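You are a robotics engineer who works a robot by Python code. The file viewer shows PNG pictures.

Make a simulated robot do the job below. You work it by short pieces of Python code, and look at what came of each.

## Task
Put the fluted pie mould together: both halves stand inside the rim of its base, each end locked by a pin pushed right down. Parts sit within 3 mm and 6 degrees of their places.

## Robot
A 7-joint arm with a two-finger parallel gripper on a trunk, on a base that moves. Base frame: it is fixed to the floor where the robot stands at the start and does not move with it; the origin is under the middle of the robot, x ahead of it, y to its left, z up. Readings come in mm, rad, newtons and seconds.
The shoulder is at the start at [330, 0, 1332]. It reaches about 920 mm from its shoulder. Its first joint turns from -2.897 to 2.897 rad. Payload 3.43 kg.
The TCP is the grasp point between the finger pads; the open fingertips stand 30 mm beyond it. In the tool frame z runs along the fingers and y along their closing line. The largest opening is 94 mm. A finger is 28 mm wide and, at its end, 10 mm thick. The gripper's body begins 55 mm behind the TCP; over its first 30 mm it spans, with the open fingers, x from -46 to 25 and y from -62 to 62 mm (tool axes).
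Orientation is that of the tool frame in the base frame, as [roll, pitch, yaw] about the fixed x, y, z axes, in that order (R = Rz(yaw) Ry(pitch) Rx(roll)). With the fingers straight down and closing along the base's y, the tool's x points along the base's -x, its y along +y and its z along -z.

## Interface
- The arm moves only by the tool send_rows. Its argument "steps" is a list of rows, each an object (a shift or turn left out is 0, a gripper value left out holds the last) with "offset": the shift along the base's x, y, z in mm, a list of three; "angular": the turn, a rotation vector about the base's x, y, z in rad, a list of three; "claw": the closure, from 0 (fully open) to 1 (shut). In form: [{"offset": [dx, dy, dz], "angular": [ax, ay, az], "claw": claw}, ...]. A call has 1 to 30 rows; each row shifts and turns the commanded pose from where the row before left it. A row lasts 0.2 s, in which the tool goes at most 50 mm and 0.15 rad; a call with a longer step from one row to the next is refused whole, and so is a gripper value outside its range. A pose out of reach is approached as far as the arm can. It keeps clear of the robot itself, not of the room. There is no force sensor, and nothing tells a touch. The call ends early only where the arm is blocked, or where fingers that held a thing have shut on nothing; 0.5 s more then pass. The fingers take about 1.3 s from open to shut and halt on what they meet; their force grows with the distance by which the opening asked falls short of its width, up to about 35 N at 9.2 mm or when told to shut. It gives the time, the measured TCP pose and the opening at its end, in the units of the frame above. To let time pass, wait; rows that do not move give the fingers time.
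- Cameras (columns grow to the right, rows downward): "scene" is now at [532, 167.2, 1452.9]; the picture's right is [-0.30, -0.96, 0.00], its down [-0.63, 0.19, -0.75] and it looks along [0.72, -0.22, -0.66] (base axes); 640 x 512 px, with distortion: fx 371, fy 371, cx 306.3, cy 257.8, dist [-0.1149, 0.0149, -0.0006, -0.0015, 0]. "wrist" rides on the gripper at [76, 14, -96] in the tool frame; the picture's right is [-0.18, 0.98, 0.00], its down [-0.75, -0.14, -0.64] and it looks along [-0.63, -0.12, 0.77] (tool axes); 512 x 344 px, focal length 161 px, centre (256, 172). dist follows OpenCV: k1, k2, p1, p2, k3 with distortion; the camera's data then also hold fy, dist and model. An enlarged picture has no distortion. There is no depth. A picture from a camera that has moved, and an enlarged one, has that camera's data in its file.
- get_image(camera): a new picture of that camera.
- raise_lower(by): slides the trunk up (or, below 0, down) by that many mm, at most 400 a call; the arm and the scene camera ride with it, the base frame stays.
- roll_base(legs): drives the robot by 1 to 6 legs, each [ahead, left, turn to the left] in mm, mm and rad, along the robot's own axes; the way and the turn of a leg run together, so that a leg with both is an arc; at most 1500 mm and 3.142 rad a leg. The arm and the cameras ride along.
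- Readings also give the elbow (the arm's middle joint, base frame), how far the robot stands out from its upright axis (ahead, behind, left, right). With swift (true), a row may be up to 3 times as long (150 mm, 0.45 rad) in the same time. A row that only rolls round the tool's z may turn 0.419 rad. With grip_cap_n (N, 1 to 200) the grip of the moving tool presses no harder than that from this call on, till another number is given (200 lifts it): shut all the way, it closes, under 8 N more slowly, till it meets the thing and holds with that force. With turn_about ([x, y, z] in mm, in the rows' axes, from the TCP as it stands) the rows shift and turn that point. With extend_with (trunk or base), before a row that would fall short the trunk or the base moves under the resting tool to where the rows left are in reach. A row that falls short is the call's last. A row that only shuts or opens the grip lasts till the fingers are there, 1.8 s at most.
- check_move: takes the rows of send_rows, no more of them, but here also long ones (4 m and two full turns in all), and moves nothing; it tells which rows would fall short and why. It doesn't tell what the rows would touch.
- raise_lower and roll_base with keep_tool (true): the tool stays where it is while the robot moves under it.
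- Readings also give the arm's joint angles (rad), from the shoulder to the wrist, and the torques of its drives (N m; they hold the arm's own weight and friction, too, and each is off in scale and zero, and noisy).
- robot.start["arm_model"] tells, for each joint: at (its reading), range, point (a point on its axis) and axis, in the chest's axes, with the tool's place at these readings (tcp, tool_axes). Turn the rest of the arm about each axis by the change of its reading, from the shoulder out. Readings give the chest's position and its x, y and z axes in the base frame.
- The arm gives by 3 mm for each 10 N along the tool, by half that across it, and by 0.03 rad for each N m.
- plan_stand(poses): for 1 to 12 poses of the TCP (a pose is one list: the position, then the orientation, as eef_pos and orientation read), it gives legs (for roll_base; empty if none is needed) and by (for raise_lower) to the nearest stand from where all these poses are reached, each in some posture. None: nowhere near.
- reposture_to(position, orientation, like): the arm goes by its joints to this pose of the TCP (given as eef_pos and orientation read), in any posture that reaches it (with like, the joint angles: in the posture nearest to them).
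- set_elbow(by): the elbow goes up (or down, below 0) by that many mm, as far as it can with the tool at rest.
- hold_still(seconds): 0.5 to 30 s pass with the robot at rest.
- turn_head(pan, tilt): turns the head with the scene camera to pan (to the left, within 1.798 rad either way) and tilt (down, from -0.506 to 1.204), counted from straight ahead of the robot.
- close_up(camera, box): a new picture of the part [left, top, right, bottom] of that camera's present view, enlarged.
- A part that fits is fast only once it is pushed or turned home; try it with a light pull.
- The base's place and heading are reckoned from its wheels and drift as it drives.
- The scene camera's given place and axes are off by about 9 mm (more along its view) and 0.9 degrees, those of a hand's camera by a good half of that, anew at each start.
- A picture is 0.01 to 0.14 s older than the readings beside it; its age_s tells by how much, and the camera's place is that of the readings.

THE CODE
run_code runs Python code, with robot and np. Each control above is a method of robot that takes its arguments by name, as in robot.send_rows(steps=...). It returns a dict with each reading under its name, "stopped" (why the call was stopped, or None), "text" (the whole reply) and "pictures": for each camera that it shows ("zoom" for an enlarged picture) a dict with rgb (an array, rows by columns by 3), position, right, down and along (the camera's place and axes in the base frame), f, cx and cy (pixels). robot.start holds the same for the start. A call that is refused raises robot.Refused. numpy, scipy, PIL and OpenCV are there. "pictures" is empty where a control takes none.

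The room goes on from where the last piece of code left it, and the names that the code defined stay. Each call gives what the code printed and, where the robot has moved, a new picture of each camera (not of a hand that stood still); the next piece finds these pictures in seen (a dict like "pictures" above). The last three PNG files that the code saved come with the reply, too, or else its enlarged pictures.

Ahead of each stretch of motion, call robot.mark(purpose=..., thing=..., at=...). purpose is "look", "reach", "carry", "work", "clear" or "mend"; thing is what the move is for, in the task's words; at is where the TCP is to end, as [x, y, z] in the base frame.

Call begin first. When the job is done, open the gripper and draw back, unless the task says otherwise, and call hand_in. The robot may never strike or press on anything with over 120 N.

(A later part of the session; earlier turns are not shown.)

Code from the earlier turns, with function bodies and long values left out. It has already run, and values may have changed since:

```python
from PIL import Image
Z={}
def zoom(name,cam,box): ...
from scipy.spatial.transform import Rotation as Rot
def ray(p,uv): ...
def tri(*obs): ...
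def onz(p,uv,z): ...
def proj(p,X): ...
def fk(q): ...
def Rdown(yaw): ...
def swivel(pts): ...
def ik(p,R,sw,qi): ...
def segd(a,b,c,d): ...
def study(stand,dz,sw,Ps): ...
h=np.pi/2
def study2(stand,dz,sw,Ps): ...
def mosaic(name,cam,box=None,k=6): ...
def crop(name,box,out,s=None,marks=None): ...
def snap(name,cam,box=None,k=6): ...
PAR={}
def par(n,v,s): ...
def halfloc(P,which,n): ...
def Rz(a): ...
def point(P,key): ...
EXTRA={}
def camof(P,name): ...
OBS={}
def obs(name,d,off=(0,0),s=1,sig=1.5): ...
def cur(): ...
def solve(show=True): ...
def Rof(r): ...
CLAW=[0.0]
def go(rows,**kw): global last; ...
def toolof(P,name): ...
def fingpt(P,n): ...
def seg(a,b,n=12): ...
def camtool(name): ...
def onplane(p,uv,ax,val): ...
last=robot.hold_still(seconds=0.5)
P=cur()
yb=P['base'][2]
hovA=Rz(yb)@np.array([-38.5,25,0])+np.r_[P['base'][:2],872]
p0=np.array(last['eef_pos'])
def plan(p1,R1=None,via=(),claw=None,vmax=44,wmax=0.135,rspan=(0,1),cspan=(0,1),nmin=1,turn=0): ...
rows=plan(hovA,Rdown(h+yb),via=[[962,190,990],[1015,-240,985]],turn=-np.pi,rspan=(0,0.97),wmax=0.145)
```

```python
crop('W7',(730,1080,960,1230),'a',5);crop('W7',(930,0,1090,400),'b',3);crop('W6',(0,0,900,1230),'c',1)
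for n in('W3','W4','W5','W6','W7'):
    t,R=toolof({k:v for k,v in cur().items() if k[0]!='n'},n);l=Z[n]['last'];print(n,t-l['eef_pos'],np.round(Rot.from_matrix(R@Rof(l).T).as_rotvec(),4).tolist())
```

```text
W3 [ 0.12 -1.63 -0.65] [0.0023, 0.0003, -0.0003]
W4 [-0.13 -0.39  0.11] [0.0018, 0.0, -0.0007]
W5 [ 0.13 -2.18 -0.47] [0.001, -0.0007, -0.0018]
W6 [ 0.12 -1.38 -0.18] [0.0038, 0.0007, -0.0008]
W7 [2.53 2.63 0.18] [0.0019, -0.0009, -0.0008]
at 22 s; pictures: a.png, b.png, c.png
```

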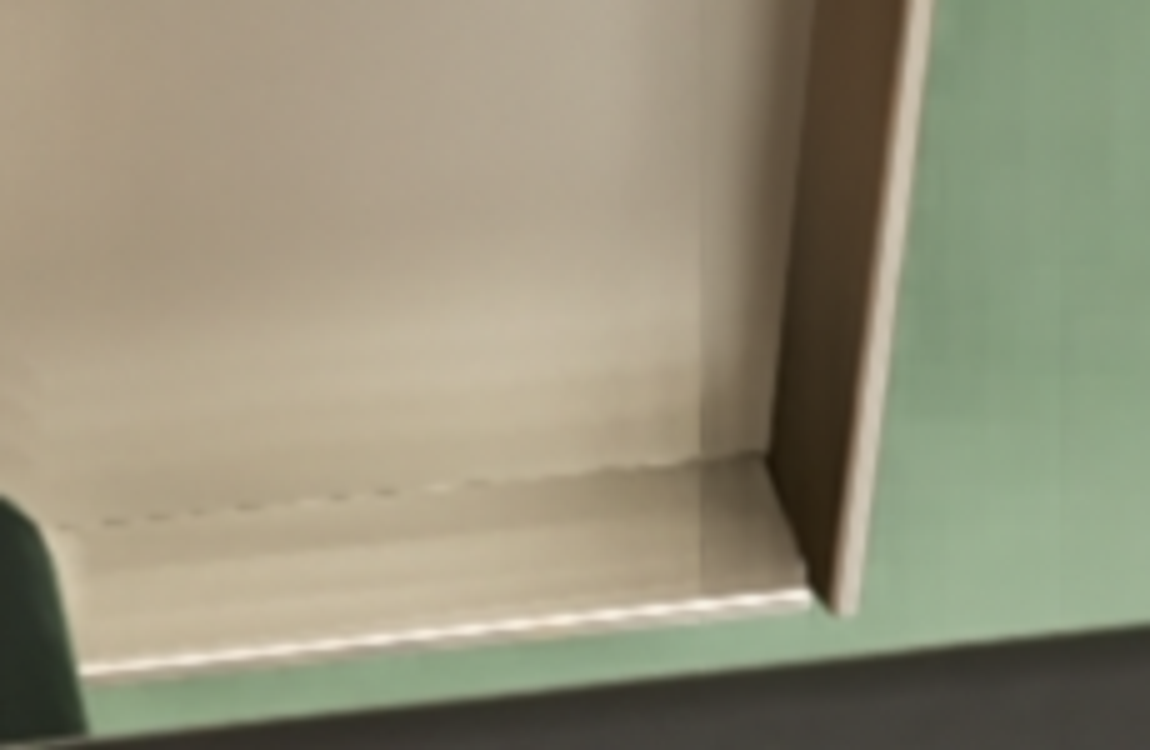

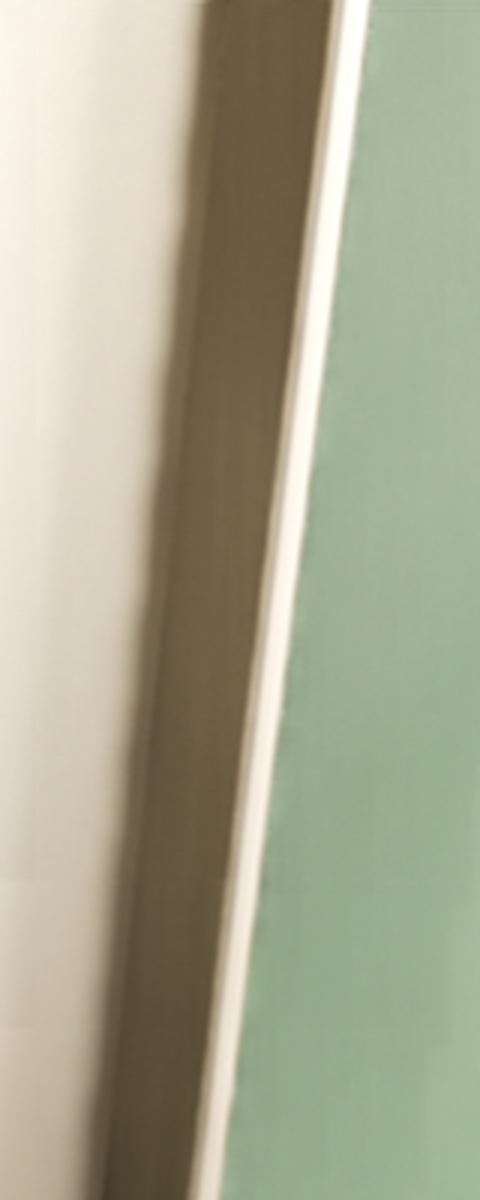

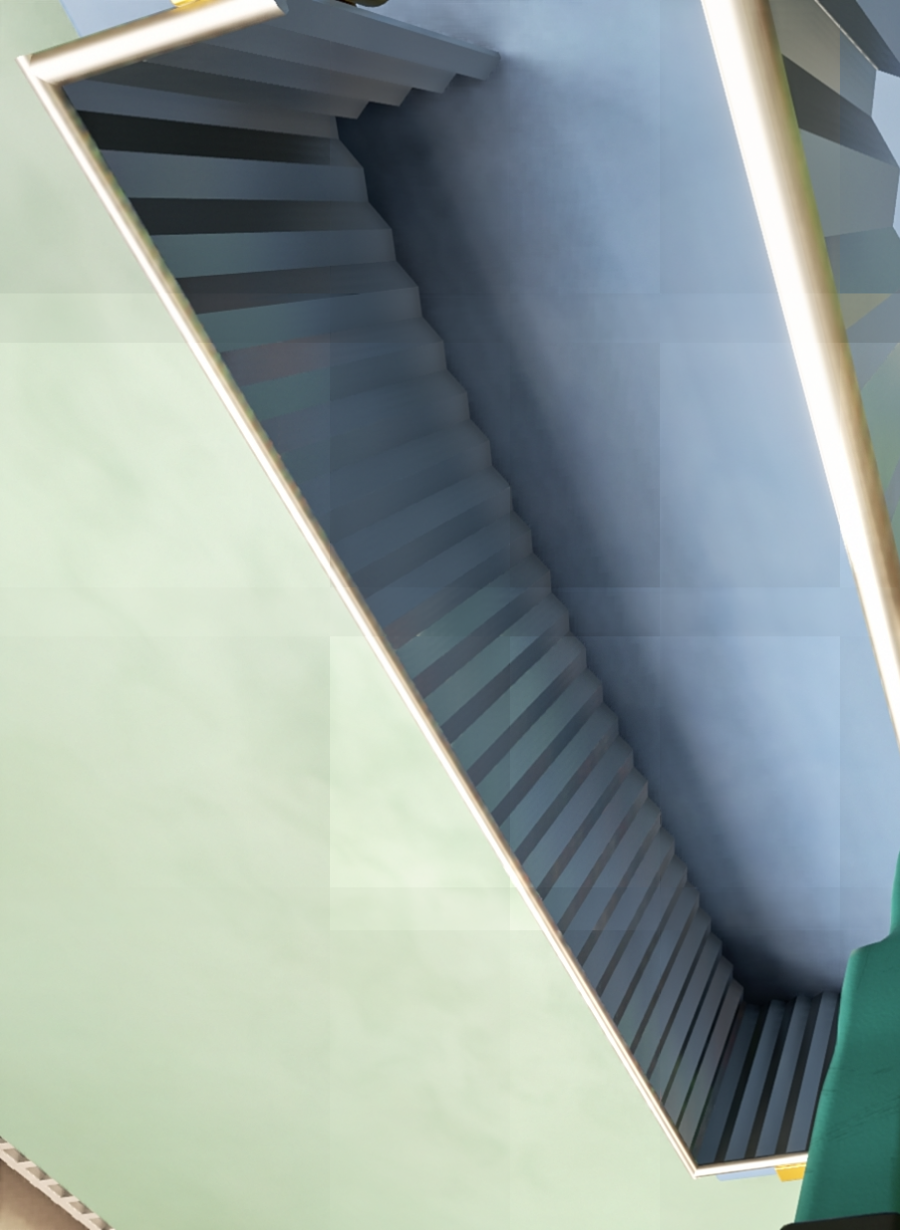

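```python
def montage(items,out,half=25,s=7,cols=4):
    T=2*half*s;rows_=int(np.ceil(len(items)/cols));im=Image.new('RGB',(T*min(cols,len(items)),T*rows_));info=[]
    for i,(n,uv) in enumerate(items):
        x0,y0=int(round(uv[0]))-half,int(round(uv[1]))-half
        im.paste(Image.fromarray(Z[n]['rgb']).crop((x0,y0,x0+2*half,y0+2*half)).resize((T,T),Image.BICUBIC),((i%cols)*T,(i//cols)*T));info.append((n,x0,y0))
    im.save(out+'.png');return dict(info=info,T=T,s=s,cols=cols)
def mobs(M,lst,sig=1.0):
    for k,(u,v) in lst:
        i=int(u//M['T'])+M['cols']*int(v//M['T']);n,x0,y0=M['info'][i];obs(n,{k:(u%M['T'],v%M['T'])},(x0,y0),M['s'],sig)
P=cur()
M1=montage([(n,proj(camof(P,n),point(P,'base.'+c))) for n in('S2','W1','W0') for c in('fL','nL','fR','nR')],'a')
```

```text
at 22 s; pictures: a.png
```

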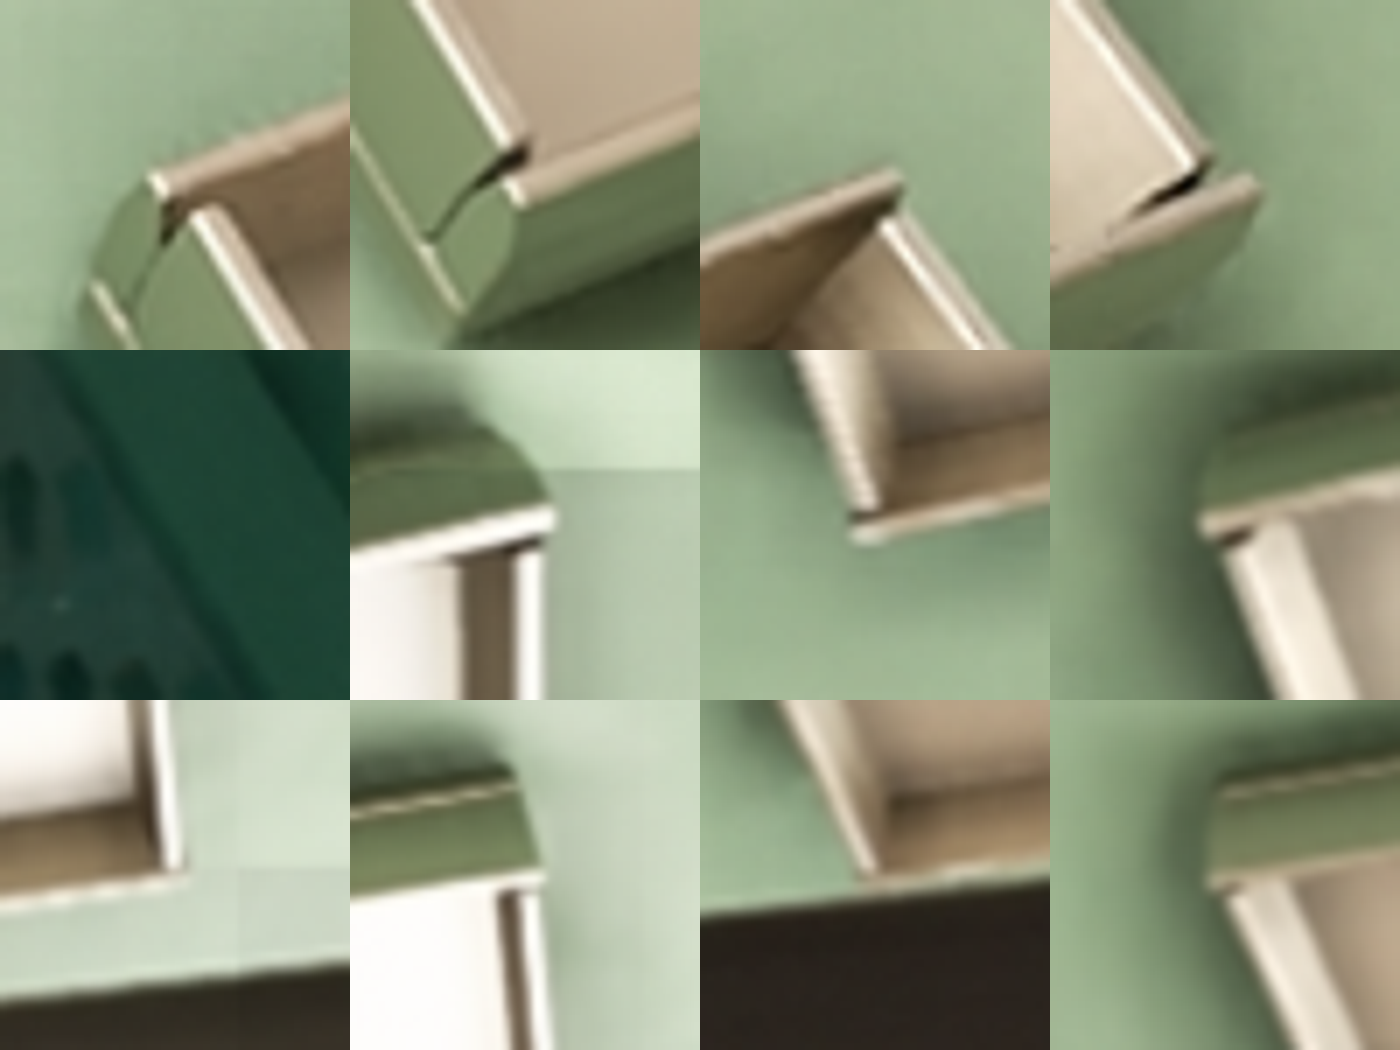

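```python
for k in [k for k in OBS if k[1].startswith('base.')]:del OBS[k]
par('rim',[1.2,1.2,9],np.array([1,1,5]))  # outer half-thickness, inner half-thickness, height over floor
par('zig',[1.5,1.5,2.1,0],np.array([.3,.3,.3,.5]))
def halfloc(P,which,n):
    l,D,H,e0,K,ha,hb=P['dim'];s=1 if n[-1]=='L' else -1;n=n[:-1];zo,zi,za,zl=P['zig']
    if n[0]=='z':i=int(n[1:]);return np.array([D-zi+za*(i%2),s*(l+zo)*(1-i/24),0])
    if n[0]=='g':j=int(n[1:]);return np.array([(D+zl)*(1-j/8),s*(l-zi+za*(1-j%2)),0])
    return np.array({'c':(D,s*l,H),'e':(e0,s*l,H),'b':(e0,s*(l+1),0),'cb':(D,s*l,0),'k':(0,s*K,ha if which=='A' else hb)}[n],float)
def baseloc(P,n):
    l,w,z=P['bdim'];eo,ei,hr=P['rim'];a,b,c={'t':(w,l+eo,z),'s':(w-ei,l,z),'i':(w-ei,l-ei,z-hr),'o':(w+eo,l+eo,z-hr),'r':(w,l,z)}[n[0]]
    return np.array([a*(1 if n[1]=='f' else -1),b*(1 if n[2]=='L' else -1),c])
RH={'A':np.array([[0,-1,0],[-1,0,0],[0,0,-1.]]),'B':np.array([[0,1,0],[1,0,0],[0,0,-1.]])}
def heldpose(P,w):
    x=P['H'+w];R=Rot.from_rotvec(x[3:]).as_matrix()@RH[w];return x[:3]-R@np.array([38.4,0,60]),R
def point(P,key):
    if key in P:return P[key]
    o,n=key.split('.')
    if o in('A','B'):return Rz(P[o][2])@halfloc(P,o,n)+np.r_[P[o][:2],P['ztray']]
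    if o[0] in 'AB':return Rz(P[o][2])@halfloc(P,o[0],n)+np.r_[P[o][:2],P['bdim'][2]-P['rim'][2]]
    if o.startswith('base'):return Rz(P[o][2])@baseloc(P,n)+np.r_[P[o][:2],0]
    if o in('HA','HB'):
        name,n=n.split('_');t,R=toolof(P,name);th,Rh=heldpose(P,o[1]);return t+R@(th+Rh@halfloc(P,o[1],n))
    return EXTRA[o](P,n)
LIN=[]
NW=np.array([.9,.9,.7,.0015,.0015,.0015])
def obs(name,d,off=(0,0),s=1,sig=1.5):
    if 'n'+name not in PAR:par('n'+name,np.zeros(6),NW)
    for k,uv in d.items():OBS[(name,k)]=((np.array(uv,float)+.5)/s-.5+off,sig)
def lin(name,a,b,uvs,off=(0,0),s=1,sig=1.0):
    obs(name,{})
    for uv in uvs:LIN.append((name,a,b,(np.array(uv,float)+.5)/s-.5+off,sig))
for k in PAR:
    if k[0]=='n':PAR[k][2]=NW.copy()
def linres(C,A,B,uv):
    n=np.cross(A-C['position'],B-C['position']);a,b,c=n@C['right'],n@C['down'],n@C['along']
    return (a*(uv[0]-C['cx'])+b*(uv[1]-C['cy'])+c*C['f'])/np.hypot(a,b)
def solve(show=True,free=None):
    global COV
    ks=list(PAR) if free is None else free;idx=np.cumsum([0]+[len(PAR[k][0]) for k in ks]);P0=cur()
    mu=np.concatenate([PAR[k][1] for k in ks]);sg=np.concatenate([PAR[k][2] for k in ks])
    def un(x):
        x=mu+sg*x;return {**P0,**{k:x[idx[i]:idx[i+1]] for i,k in enumerate(ks)}}
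    names=set(a for a,b in OBS)|set(l[0] for l in LIN);keys=set(b for a,b in OBS)|set(l[1] for l in LIN)|set(l[2] for l in LIN)
    def f(x):
        P=un(x);C={n:camof(P,n) for n in names};X={k:point(P,k) for k in keys}
        return np.r_[np.concatenate([(proj(C[n],X[k])-uv)/s for (n,k),(uv,s) in OBS.items()]),[linres(C[n],X[a],X[b],uv)/s for n,a,b,uv,s in LIN],x]
    x=(np.concatenate([PAR[k][0] for k in ks])-mu)/sg
    for it in range(6):
        r0=f(x);J=np.array([(f(x+1e-5*e)-r0)/1e-5 for e in np.eye(len(x))]).T
        dx=np.linalg.lstsq(J,-r0,rcond=None)[0];x=x+dx
        if np.linalg.norm(J@dx)<.5:break
    P=un(x);Cx=np.linalg.inv(J.T@J);sd=np.sqrt(np.diag(Cx))*sg;fun=f(x)
    COV=[un(y) for y in np.random.default_rng(0).multivariate_normal(x,Cx,60)]
    for i,k in enumerate(ks):
        PAR[k][0]=P[k]
        if show is True or (show and k in show):print(k,np.round(P[k],4).tolist(),('+- '+str(np.round(sd[idx[i]:idx[i+1]],3).tolist())) if k[0]!='n' else '')
    res=fun[:2*len(OBS)].reshape(-1,2);rl=fun[2*len(OBS):2*len(OBS)+len(LIN)];print('rms',np.sqrt((res**2).mean()),np.sqrt((rl**2).mean()))
    for (k,v),r_ in zip(OBS.items(),res):
        if np.abs(r_).max()>2.3:print('  big',k,r_*v[1])
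    for l,r_ in zip(LIN,rl):
        if abs(r_)>2.3:print('  bigline',l[:4],r_*l[4])
mobs(M1,[('base.tfL',(157,183)),('base.tnL',(514,193)),('base.tfR',(896,179)),('base.tnR',(1255,184)),('base.tnL',(553,517)),('base.tfR',(853,536)),('base.tnR',(1203,528)),('base.tfL',(186,877)),('base.tnL',(543,878)),('base.tfR',(866,886)),('base.tnR',(1208,884)),
('base.sfL',(205,211)),('base.snL',(514,143)),('base.sfR',(889,220)),('base.snR',(1202,163)),('base.snL',(529,553)),('base.sfR',(866,508)),('base.snR',(1235,552)),('base.ifR',(893,443)),('base.ifL',(133,803)),('base.ifR',(888,797)),('base.ofL',(96,288)),('base.onL',(460,308))])
obs('W7',{'base.tfR':(843,613),'base.sfR':(808,599),'base.ifR':(767,455)},(730,1080),5,1)
lin('W7','base.rfR','base.rfL',[(351,0),(278.5,600),(206,1199)],(930,0),3)
lin('W7','base.ifR','base.ifL',[(160,600),(104,1199)],(930,0),3,1.5)
lin('W7','base.rfR','base.rfL',[(921,0)],(730,1080),5);lin('W7','base.rfR','base.rnR',[(85,673),(450,636)],(730,1080),5);lin('W7','base.ifR','base.inR',[(110,523),(440,487)],(730,1080),5)
def zz(pre,zs,gs,end='R'):
    d={f'{pre}z{i+1}{end}':uv for i,uv in enumerate(zs) if uv};d.update({f'{pre}g{i+1}{end}':uv for i,uv in enumerate(gs) if uv});return d
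obs('W3',zz('A.',[(321,258),(370,350),(358,449),(404,532),(392,627),(435,699),(423,786),(463,856),(451,932),(490,995),(481,1072),(514,1123)],[(392,196),(457,132),(537,159),(604,94),(684,121),(753,55),(831,82)]),(240,0),2,1)
obs('W2',{'A.z1R':(248,275),'A.z2R':(294,375),'A.g1R':(319,220),'A.g2R':(384,157),'A.g3R':(462,183),'A.g4R':(528,119),'A.g5R':(606,145),'A.g6R':(672,80),'A.g7R':(751,106)},(860,0),3,1)
obs('W2',zz('B.',[(76,117),(114,163),(121,215),(158,260),(165,310),(199,350),(205,398),(238,436),(243,481),(275,516),(279,558),(309,593)],[(104,85),(122,54),(170,65),(189,32),(237,44),(257,11),(304,23)]),(280,0),1.5)
obs('W6',{'B.cR':(41,73),'B.cL':(697,1172),'B.bR':(499,55),'B.g1R':(358,118),'B.g3R':(400,106),'B.g5R':(443,93),'B.g7R':(486,80),'B.z2R':(364,167),'B.z4R':(392,229),'B.z6R':(417,287),'B.z8R':(443,341),'B.z10R':(468,392)})
hz=[(303,233),(360,336),(346,452),(399,546),(385,650),(433,735),(419,828),(465,905),(451,988),(495,1059),(486,1145)];hg=[(385,162),(458,89),(550,120),(627,43),(717,75),None,(888,30)]
par('HA',[-25,0,0,0,0,0],np.array([5,.5,5,.006,.006,.004]))
obs('W7',zz('HA.W7_',hz,hg),(240,0),2,1)
lin('W7','HA.W7_cR','HA.W7_cL',[(256,0),(333,300),(409,600),(485,900)],sig=2)
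print(Z['S6']['rgb'].shape);crop('S6',(0,0,1750,1300),'a',0.85)
solve()
```

```text
(1278, 1678, 3)
heW [-2.3967, -2.0256, -2.1462, -0.0067, -0.0012, -0.0046] +- [0.221, 0.533, 0.965, 0.001, 0.001, 0.001]
heS [9.9038, -6.3772, -6.5957, -0.0093, 0.002, -0.0024] +- [1.138, 1.2, 1.32, 0.002, 0.002, 0.002]
odo [0.2659, -0.2664, 0.0013] +- [1.122, 1.477, 0.001]
dim [118.2476, 38.2342, 78.8205, 0.7286, 127.2751, 45.9641, 79.8278] +- [0.3, 0.13, 0.268, 0.126, 0.34, 0.323, 0.341]
ztray [790.038] +- [1.247]
A [913.9315, 259.2713, 0.0669] +- [0.53, 0.719, 0.001]
B [1033.7341, 241.8993, 0.0795] +- [0.596, 0.713, 0.002]
base [1062.4354, -309.6582, 0.0594] +- [0.707, 0.775, 0.001]
bdim [122.8035, 42.6812, 790.8462] +- [0.254, 0.136, 1.292]
p1 [967.918, 79.5907, 881.2851] +- [0.508, 0.583, 1.198]
p2 [1065.641, 87.7185, 881.0013] +- [0.627, 0.615, 1.258]
nS0 [-0.2827, -0.1321, 0.2697, 0.0011, 0.0004, 0.0001] 
nS1 [0.4363, -0.4949, -0.541, 0.0002, 0.0005, 0.0003] 
nW1 [0.3369, -0.2266, -0.453, 0.0003, 0.0012, -0.0004] 
nW0 [0.3066, 0.1081, 0.0133, 0.0002, 0.0004, -0.0003] 
fing [13.7911, 0.4089, 30.0691, -0.1335] +- [0.147, 0.236, 0.671, 0.282]
nW2 [0.6538, -0.6727, 0.306, 0.0022, -0.0005, 0.0] 
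nS2 [-0.3233, 0.3353, 0.3297, -0.0013, -0.0007, 0.0001] 
rim [1.3435, 1.8434, 9.4035] +- [0.146, 0.131, 0.249]
zig [1.6272, 1.4493, 2.1164, 0.0467] +- [0.096, 0.088, 0.034, 0.111]
nW7 [-0.8438, 0.0059, -0.1712, 0.0001, 0.0007, -0.0001] 
nW3 [-0.6618, 0.6141, 0.0125, 0.0003, 0.0004, -0.0003] 
nW6 [0.3932, 0.4724, 0.2282, 0.0001, 0.0005, 0.0005] 
HA [-24.7837, 0.2523, -1.8936, 0.0041, -0.0009, -0.004] +- [0.655, 0.197, 1.186, 0.002, 0.005, 0.002]
rms 0.8076190850981673 0.7059567072688563
  big ('S1', 'A.bL') [-4.73  2.82]
  big ('W2', 'F.W2_f-') [0.57 3.76]
  big ('W1', 'F.W1_f+') [-0.13 -3.76]
  big ('S2', 'A.bL') [-4.63  2.84]
  big ('W7', 'HA.W7_z11R') [-2.18 -3.13]
at 22 s; pictures: a.png
```

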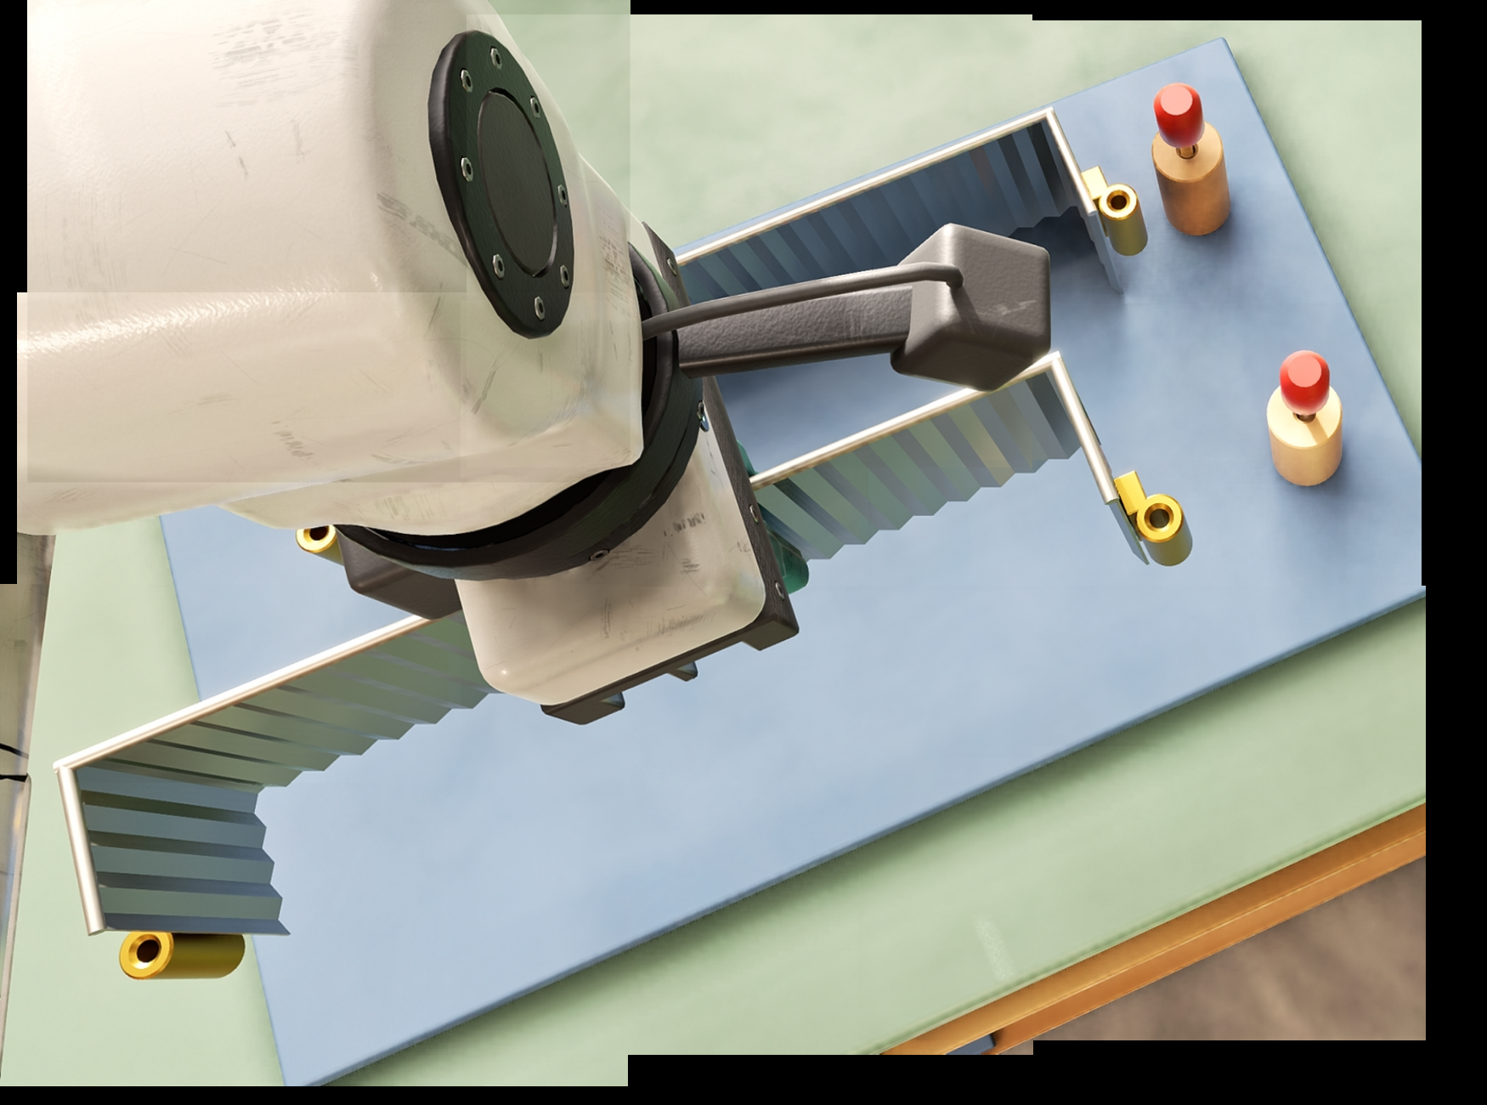

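```python
for k in [k for k in OBS if k[1][1:] in('.bL','.bR') or '_f' in k[1]]:OBS[k]=(OBS[k][0],4.)
obs('S6',{'HA.W6_cL':(65,767),'HA.W6_eL':(96,931),'HA.W6_cR':(1054,358),'HA.W6_eR':(1109,500),'HA.W6_kL':(146,951),'HA.W6_kR':(1159,518),'B.cR':(1048,113),'B.kR':(1118,201),'p1':(1303,370),'p2':(1176,100),'B.kL':(318,532)},(0,0),0.85)
obs('W6',zz('HA.W6_',hz,hg),(240+480,0),2,1)
solve(show=['HA','base','bdim','dim','heW','rim'])
def seat(P,name,w,base='base'):
    t,R=toolof(P,name);th,Rh=heldpose(P,w)
    Rs=Rz(P[base][2]+(np.pi if w=='A' else 0));ts=np.r_[P[base][:2],P['bdim'][2]-P['rim'][2]]
    Rt=Rs@Rh.T;tt=ts-Rt@th
    return np.r_[tt-t,Rot.from_matrix(Rt@R.T).as_rotvec()]
d=seat(cur(),'W7','A');print(np.round(d,4).tolist(),np.round(np.std([seat(Q,'W7','A') for Q in COV],0),4).tolist())
```

```text
heW [-2.1071, -1.8583, -1.9961, -0.0061, -0.0032, -0.0045] +- [0.219, 0.561, 0.979, 0.001, 0.001, 0.001]
dim [118.3874, 38.2251, 78.2877, 0.5686, 127.142, 45.3063, 79.4191] +- [0.323, 0.134, 0.315, 0.136, 0.356, 0.348, 0.378]
base [1062.2279, -309.7991, 0.0584] +- [0.714, 0.785, 0.002]
bdim [122.8869, 42.695, 790.9471] +- [0.255, 0.137, 1.321]
rim [1.3379, 1.8529, 9.4124] +- [0.146, 0.131, 0.249]
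HA [-25.2871, 0.112, -1.3704, 0.0041, 0.0031, -0.0022] +- [0.596, 0.189, 1.119, 0.002, 0.003, 0.002]
rms 0.64366942517993 0.6959952509355297
  big ('W7', 'HA.W7_z11R') [-2.22 -3.18]
  big ('W6', 'HA.W6_z11R') [-2.26 -3.17]
[-1.3927, 0.0746, -30.8791, 0.0037, -0.0053, -0.0104] [0.4562, 0.921, 0.7229, 0.0029, 0.0025, 0.0012]
at 22 s; pictures: none, as the robot has not moved
```

```python
def nudge(d,n=2,claw=None):
    rows=[{'offset':(np.array(d[:3])/n).tolist(),'angular':(np.array(d[3:6] if len(d)>3 else [0,0,0])/n).tolist()} for i in range(n)]
    if claw is not None:rows[0]['claw']=claw
    return rows
go(nudge([-1.4,0.1,-17.5,0.005,-0.004,-0.0104],3))
p=snap('W8','wrist',[170,0,400,205]);crop('W8',(0,0,1380,1230),'a',1)
crop('W8',(730,1080,960,1230),'b',5);crop('W8',(980,0,1140,400),'c',3)
print(np.round(seat(cur(),'W8','A'),4).tolist())
```

```text
3 rows; stopped: None
  clock 22.6
  eef_pos [1022.1, -286.6, 854.5]
  orientation [-3.142, -0.002, 1.624]
  gripper_width 7.1
  joint angles [-0.269, 1.189, 1.895, 1.47, -1.199, -1.236, 0.19]
  joint torques [0.15, 18.78, -9.79, 2.84, -1.14, 0.13, -0.07]
  elbow [977.0, 17.5, 1185.4]
  chest position [639.5, -39.2, 1331.4]
[0.1859, -0.2104, -14.9277, -0.0064, -0.0031, 0.0039]
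at 23 s; pictures: scene, wrist, a.png, b.png, c.png
```

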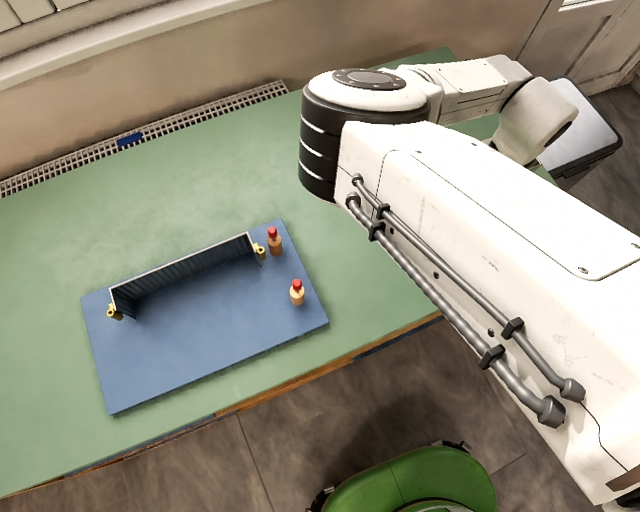

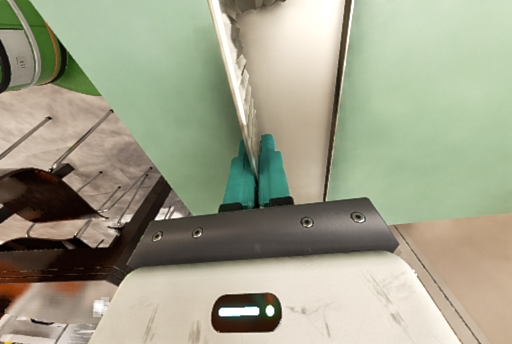

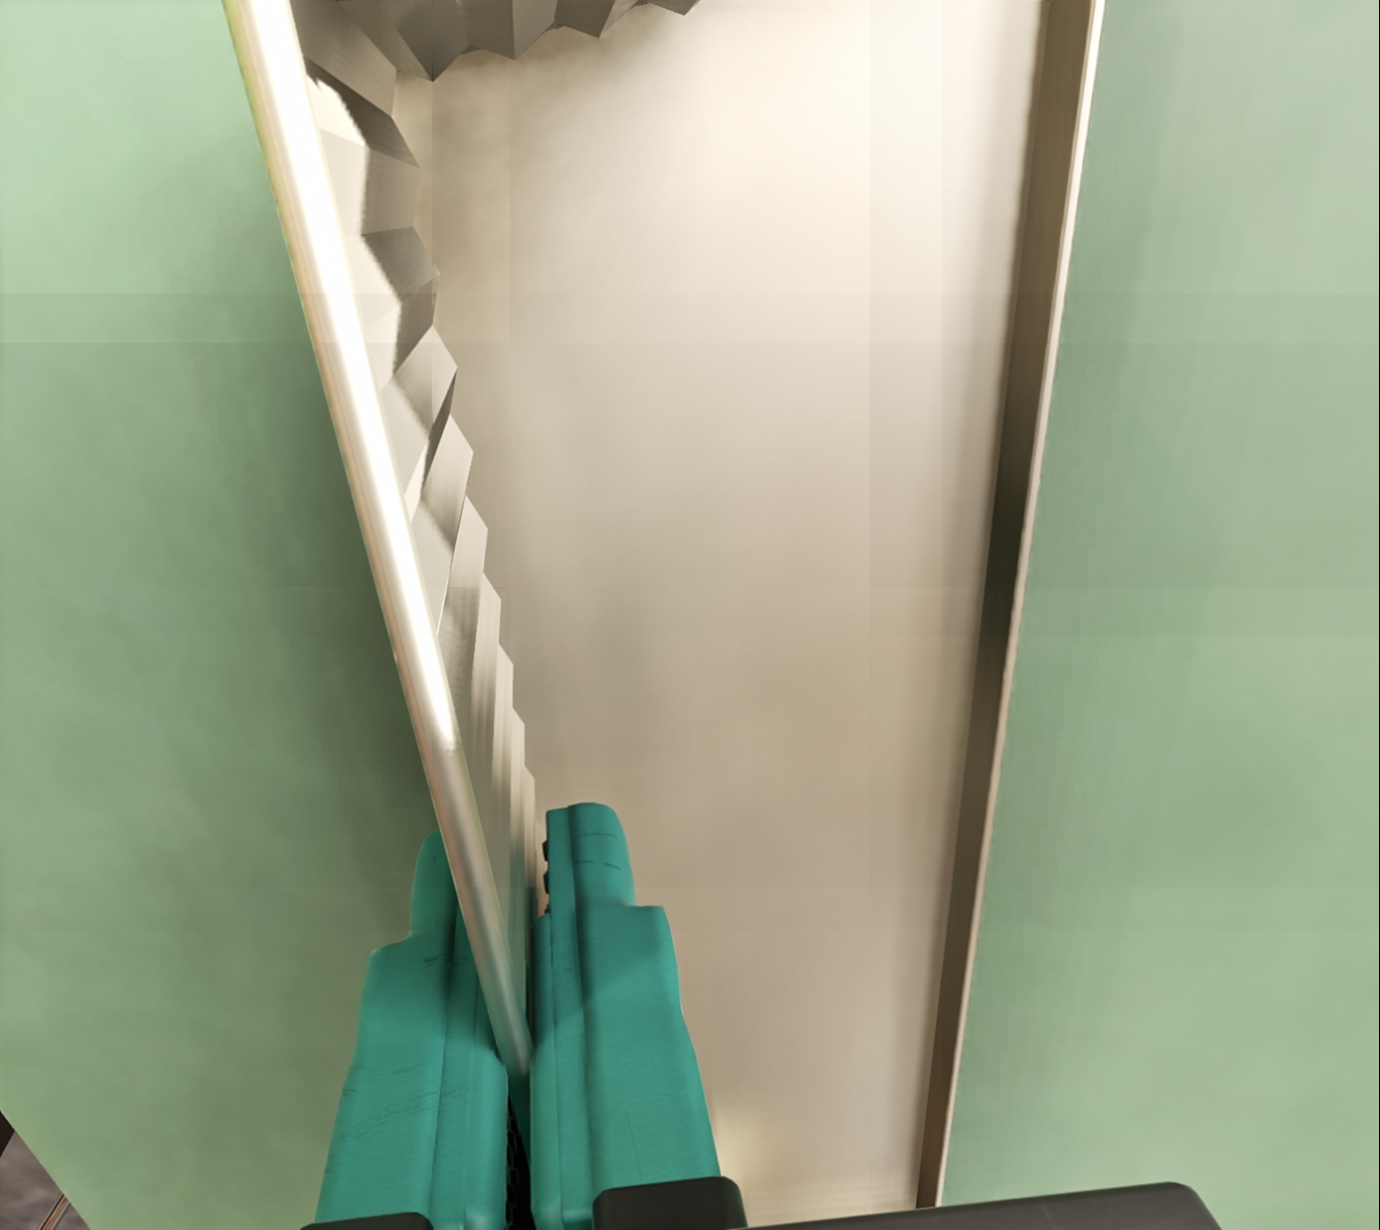

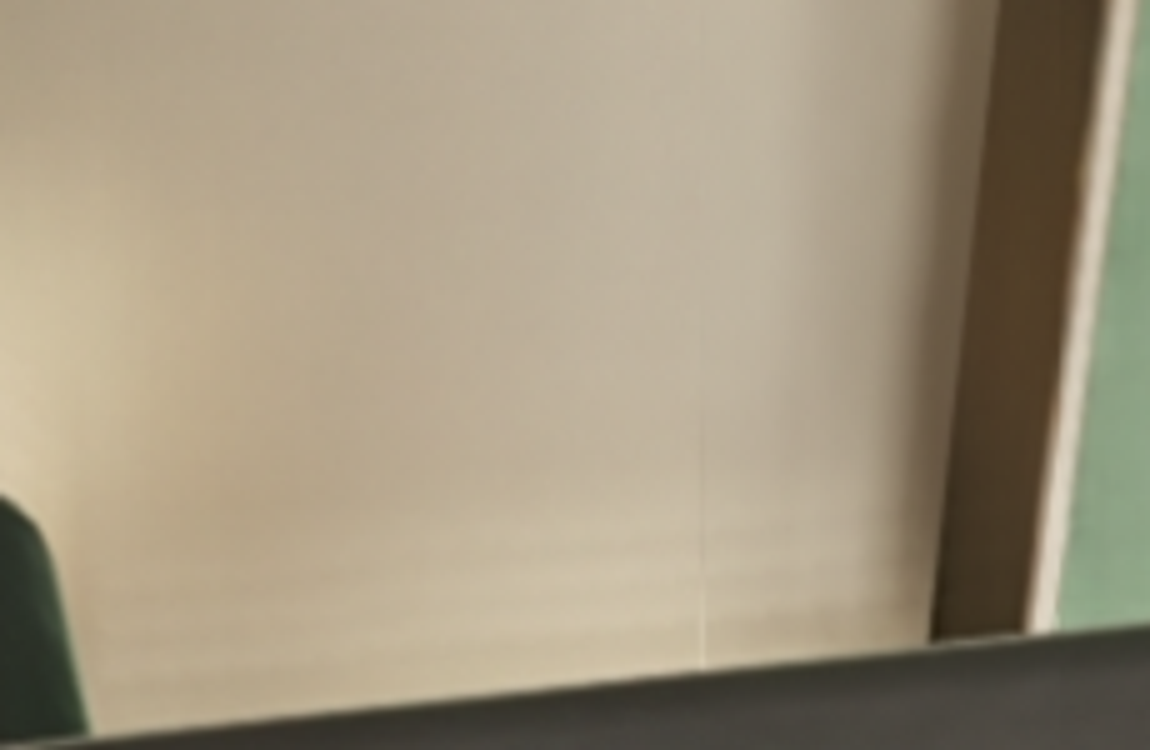

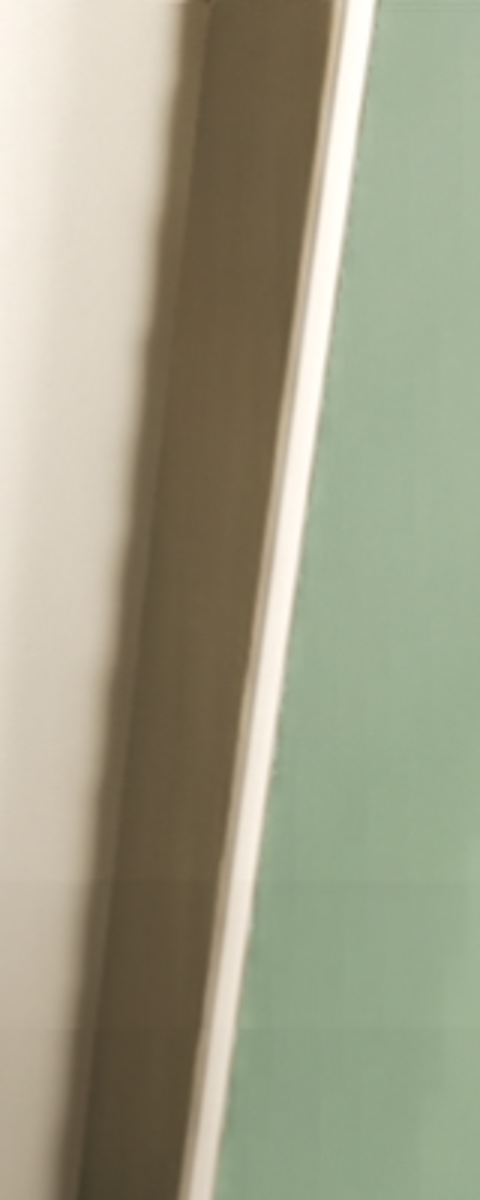

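```python
lin('W8','base.rfR','base.rfL',[(356,0),(277,600),(197,1199)],(980,0),3)
lin('W8','base.ifR','base.ifL',[(209,0),(143,600),(77,1199)],(980,0),3,1.5)
lin('W8','base.rfR','base.rfL',[(1123,0),(1040,630)],(730,1080),5);lin('W8','base.ifR','base.ifL',[(1000,0),(931,640)],(730,1080),5)
for k in [k for k in OBS if k[1].endswith('_z11R')]:del OBS[k]
solve(show=['HA','base','bdim','nW8'])
d=seat(cur(),'W8','A');print(np.round(d,4).tolist(),np.round(np.std([seat(Q,'W8','A') for Q in COV],0),4).tolist())
P=cur();C=camof(P,'W8')
crop('W8',(380,0,760,150),'a',3.5,[proj(C,X) for X in seg(point(P,'base.inL'),point(P,'base.ifL'),25)])
crop('W8',(380,0,760,150),'b',3.5)
```

```text
base [1062.2904, -309.8112, 0.0587] +- [0.622, 0.784, 0.001]
bdim [122.9164, 42.6838, 790.9457] +- [0.253, 0.134, 1.317]
HA [-25.3154, 0.0062, -0.8975, 0.0037, 0.0054, -0.0013] +- [0.592, 0.191, 1.121, 0.002, 0.003, 0.002]
nW8 [0.0606, 0.0036, 0.0536, 0.0003, 0.0, -0.0008] 
rms 0.5715809511672556 0.5723902434488997
[0.3171, -0.2431, -14.5275, -0.0091, -0.0029, 0.006] [0.4885, 1.2974, 1.0267, 0.0031, 0.0018, 0.0011]
at 23 s; pictures: a.png, b.png
```

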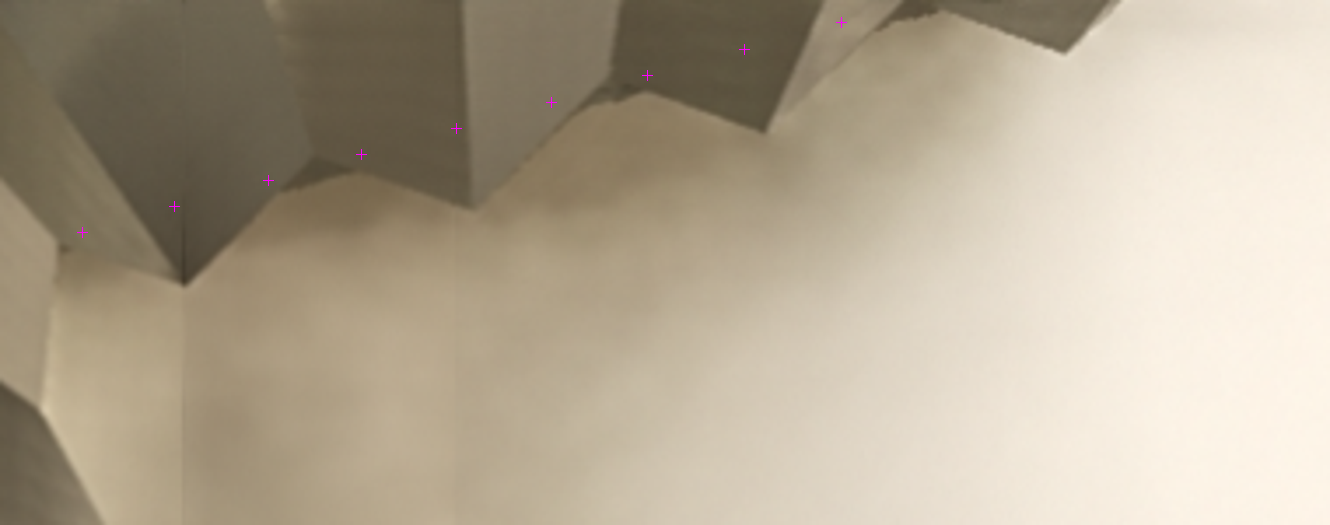

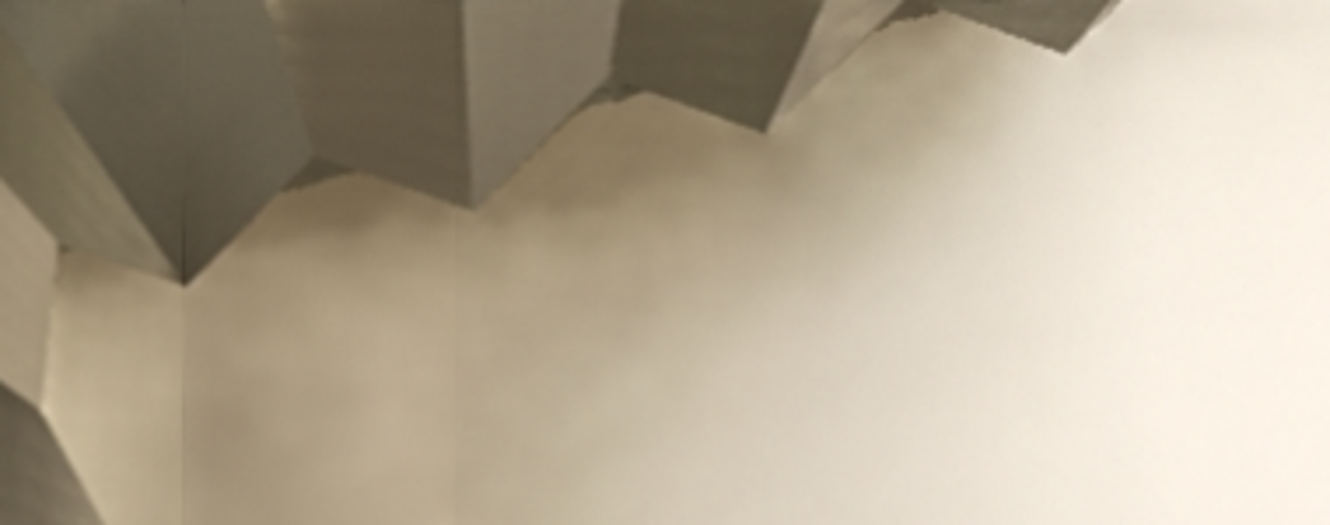

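```python
lin('W8','base.inL','base.ifL',[(65,252),(322,181),(615,101),(910,20)],(380,0),3.5)
t5,R5=toolof(cur(),'W5');tilt=Rot.from_matrix(R5.T@Rz(0.066)@RH['A'].T).as_rotvec();print(np.round(tilt,4).tolist())
PAR['HA'][1][4]=tilt[1];PAR['HA'][2][4]=0.0015
solve(show=['HA','base','bdim','nW8'])
d=seat(cur(),'W8','A');print(np.round(d,4).tolist(),np.round(np.std([seat(Q,'W8','A') for Q in COV],0),4).tolist())
rows=[{'offset':[d[0],d[1],-2.0],'angular':(d[3:]*0.8).tolist()}]+nudge([0,0,d[2]+2.0-0.7],4)
go(rows)
p=snap('W9','wrist',[170,0,400,205]);crop('W9',(0,0,1380,1230),'a',1)
crop('W9',(240,0,740,600),'b',2);crop('W9',(1020,0,1180,400),'c',3)
print(np.round(seat(cur(),'W9','A'),4).tolist())
```

```text
[0.0029, 0.001, -0.003]
base [1062.3008, -309.9789, 0.0586] +- [0.621, 0.631, 0.001]
bdim [122.9221, 42.6963, 790.8495] +- [0.248, 0.13, 1.315]
HA [-25.1483, 0.0411, -1.0935, 0.0034, 0.002, -0.0016] +- [0.558, 0.189, 1.103, 0.002, 0.001, 0.002]
nW8 [0.031, 0.1732, 0.06, 0.0004, 0.0, -0.0007] 
rms 0.5723968225071044 0.5438660865773358
[0.337, -0.7552, -14.7315, -0.0058, -0.0024, 0.0055] [0.4594, 0.3259, 1.0511, 0.0019, 0.0021, 0.0013]
5 rows; stopped: None
  clock 23.9
  eef_pos [1021.7, -287.4, 841.4]
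  orientation [3.139, 0.002, 1.623]
  gripper_width 7.1
  joint angles [-0.265, 1.164, 1.901, 1.442, -1.18, -1.213, 0.201]
  joint torques [0.6, 18.15, -8.23, 2.77, -0.94, 0.03, -0.11]
  elbow [972.8, 14.8, 1174.2]
  chest position [639.3, -39.2, 1331.6]
[0.9567, -0.6329, -0.664, -0.0003, 0.0007, 0.004]
at 24 s; pictures: scene, wrist, a.png, b.png, c.png
```

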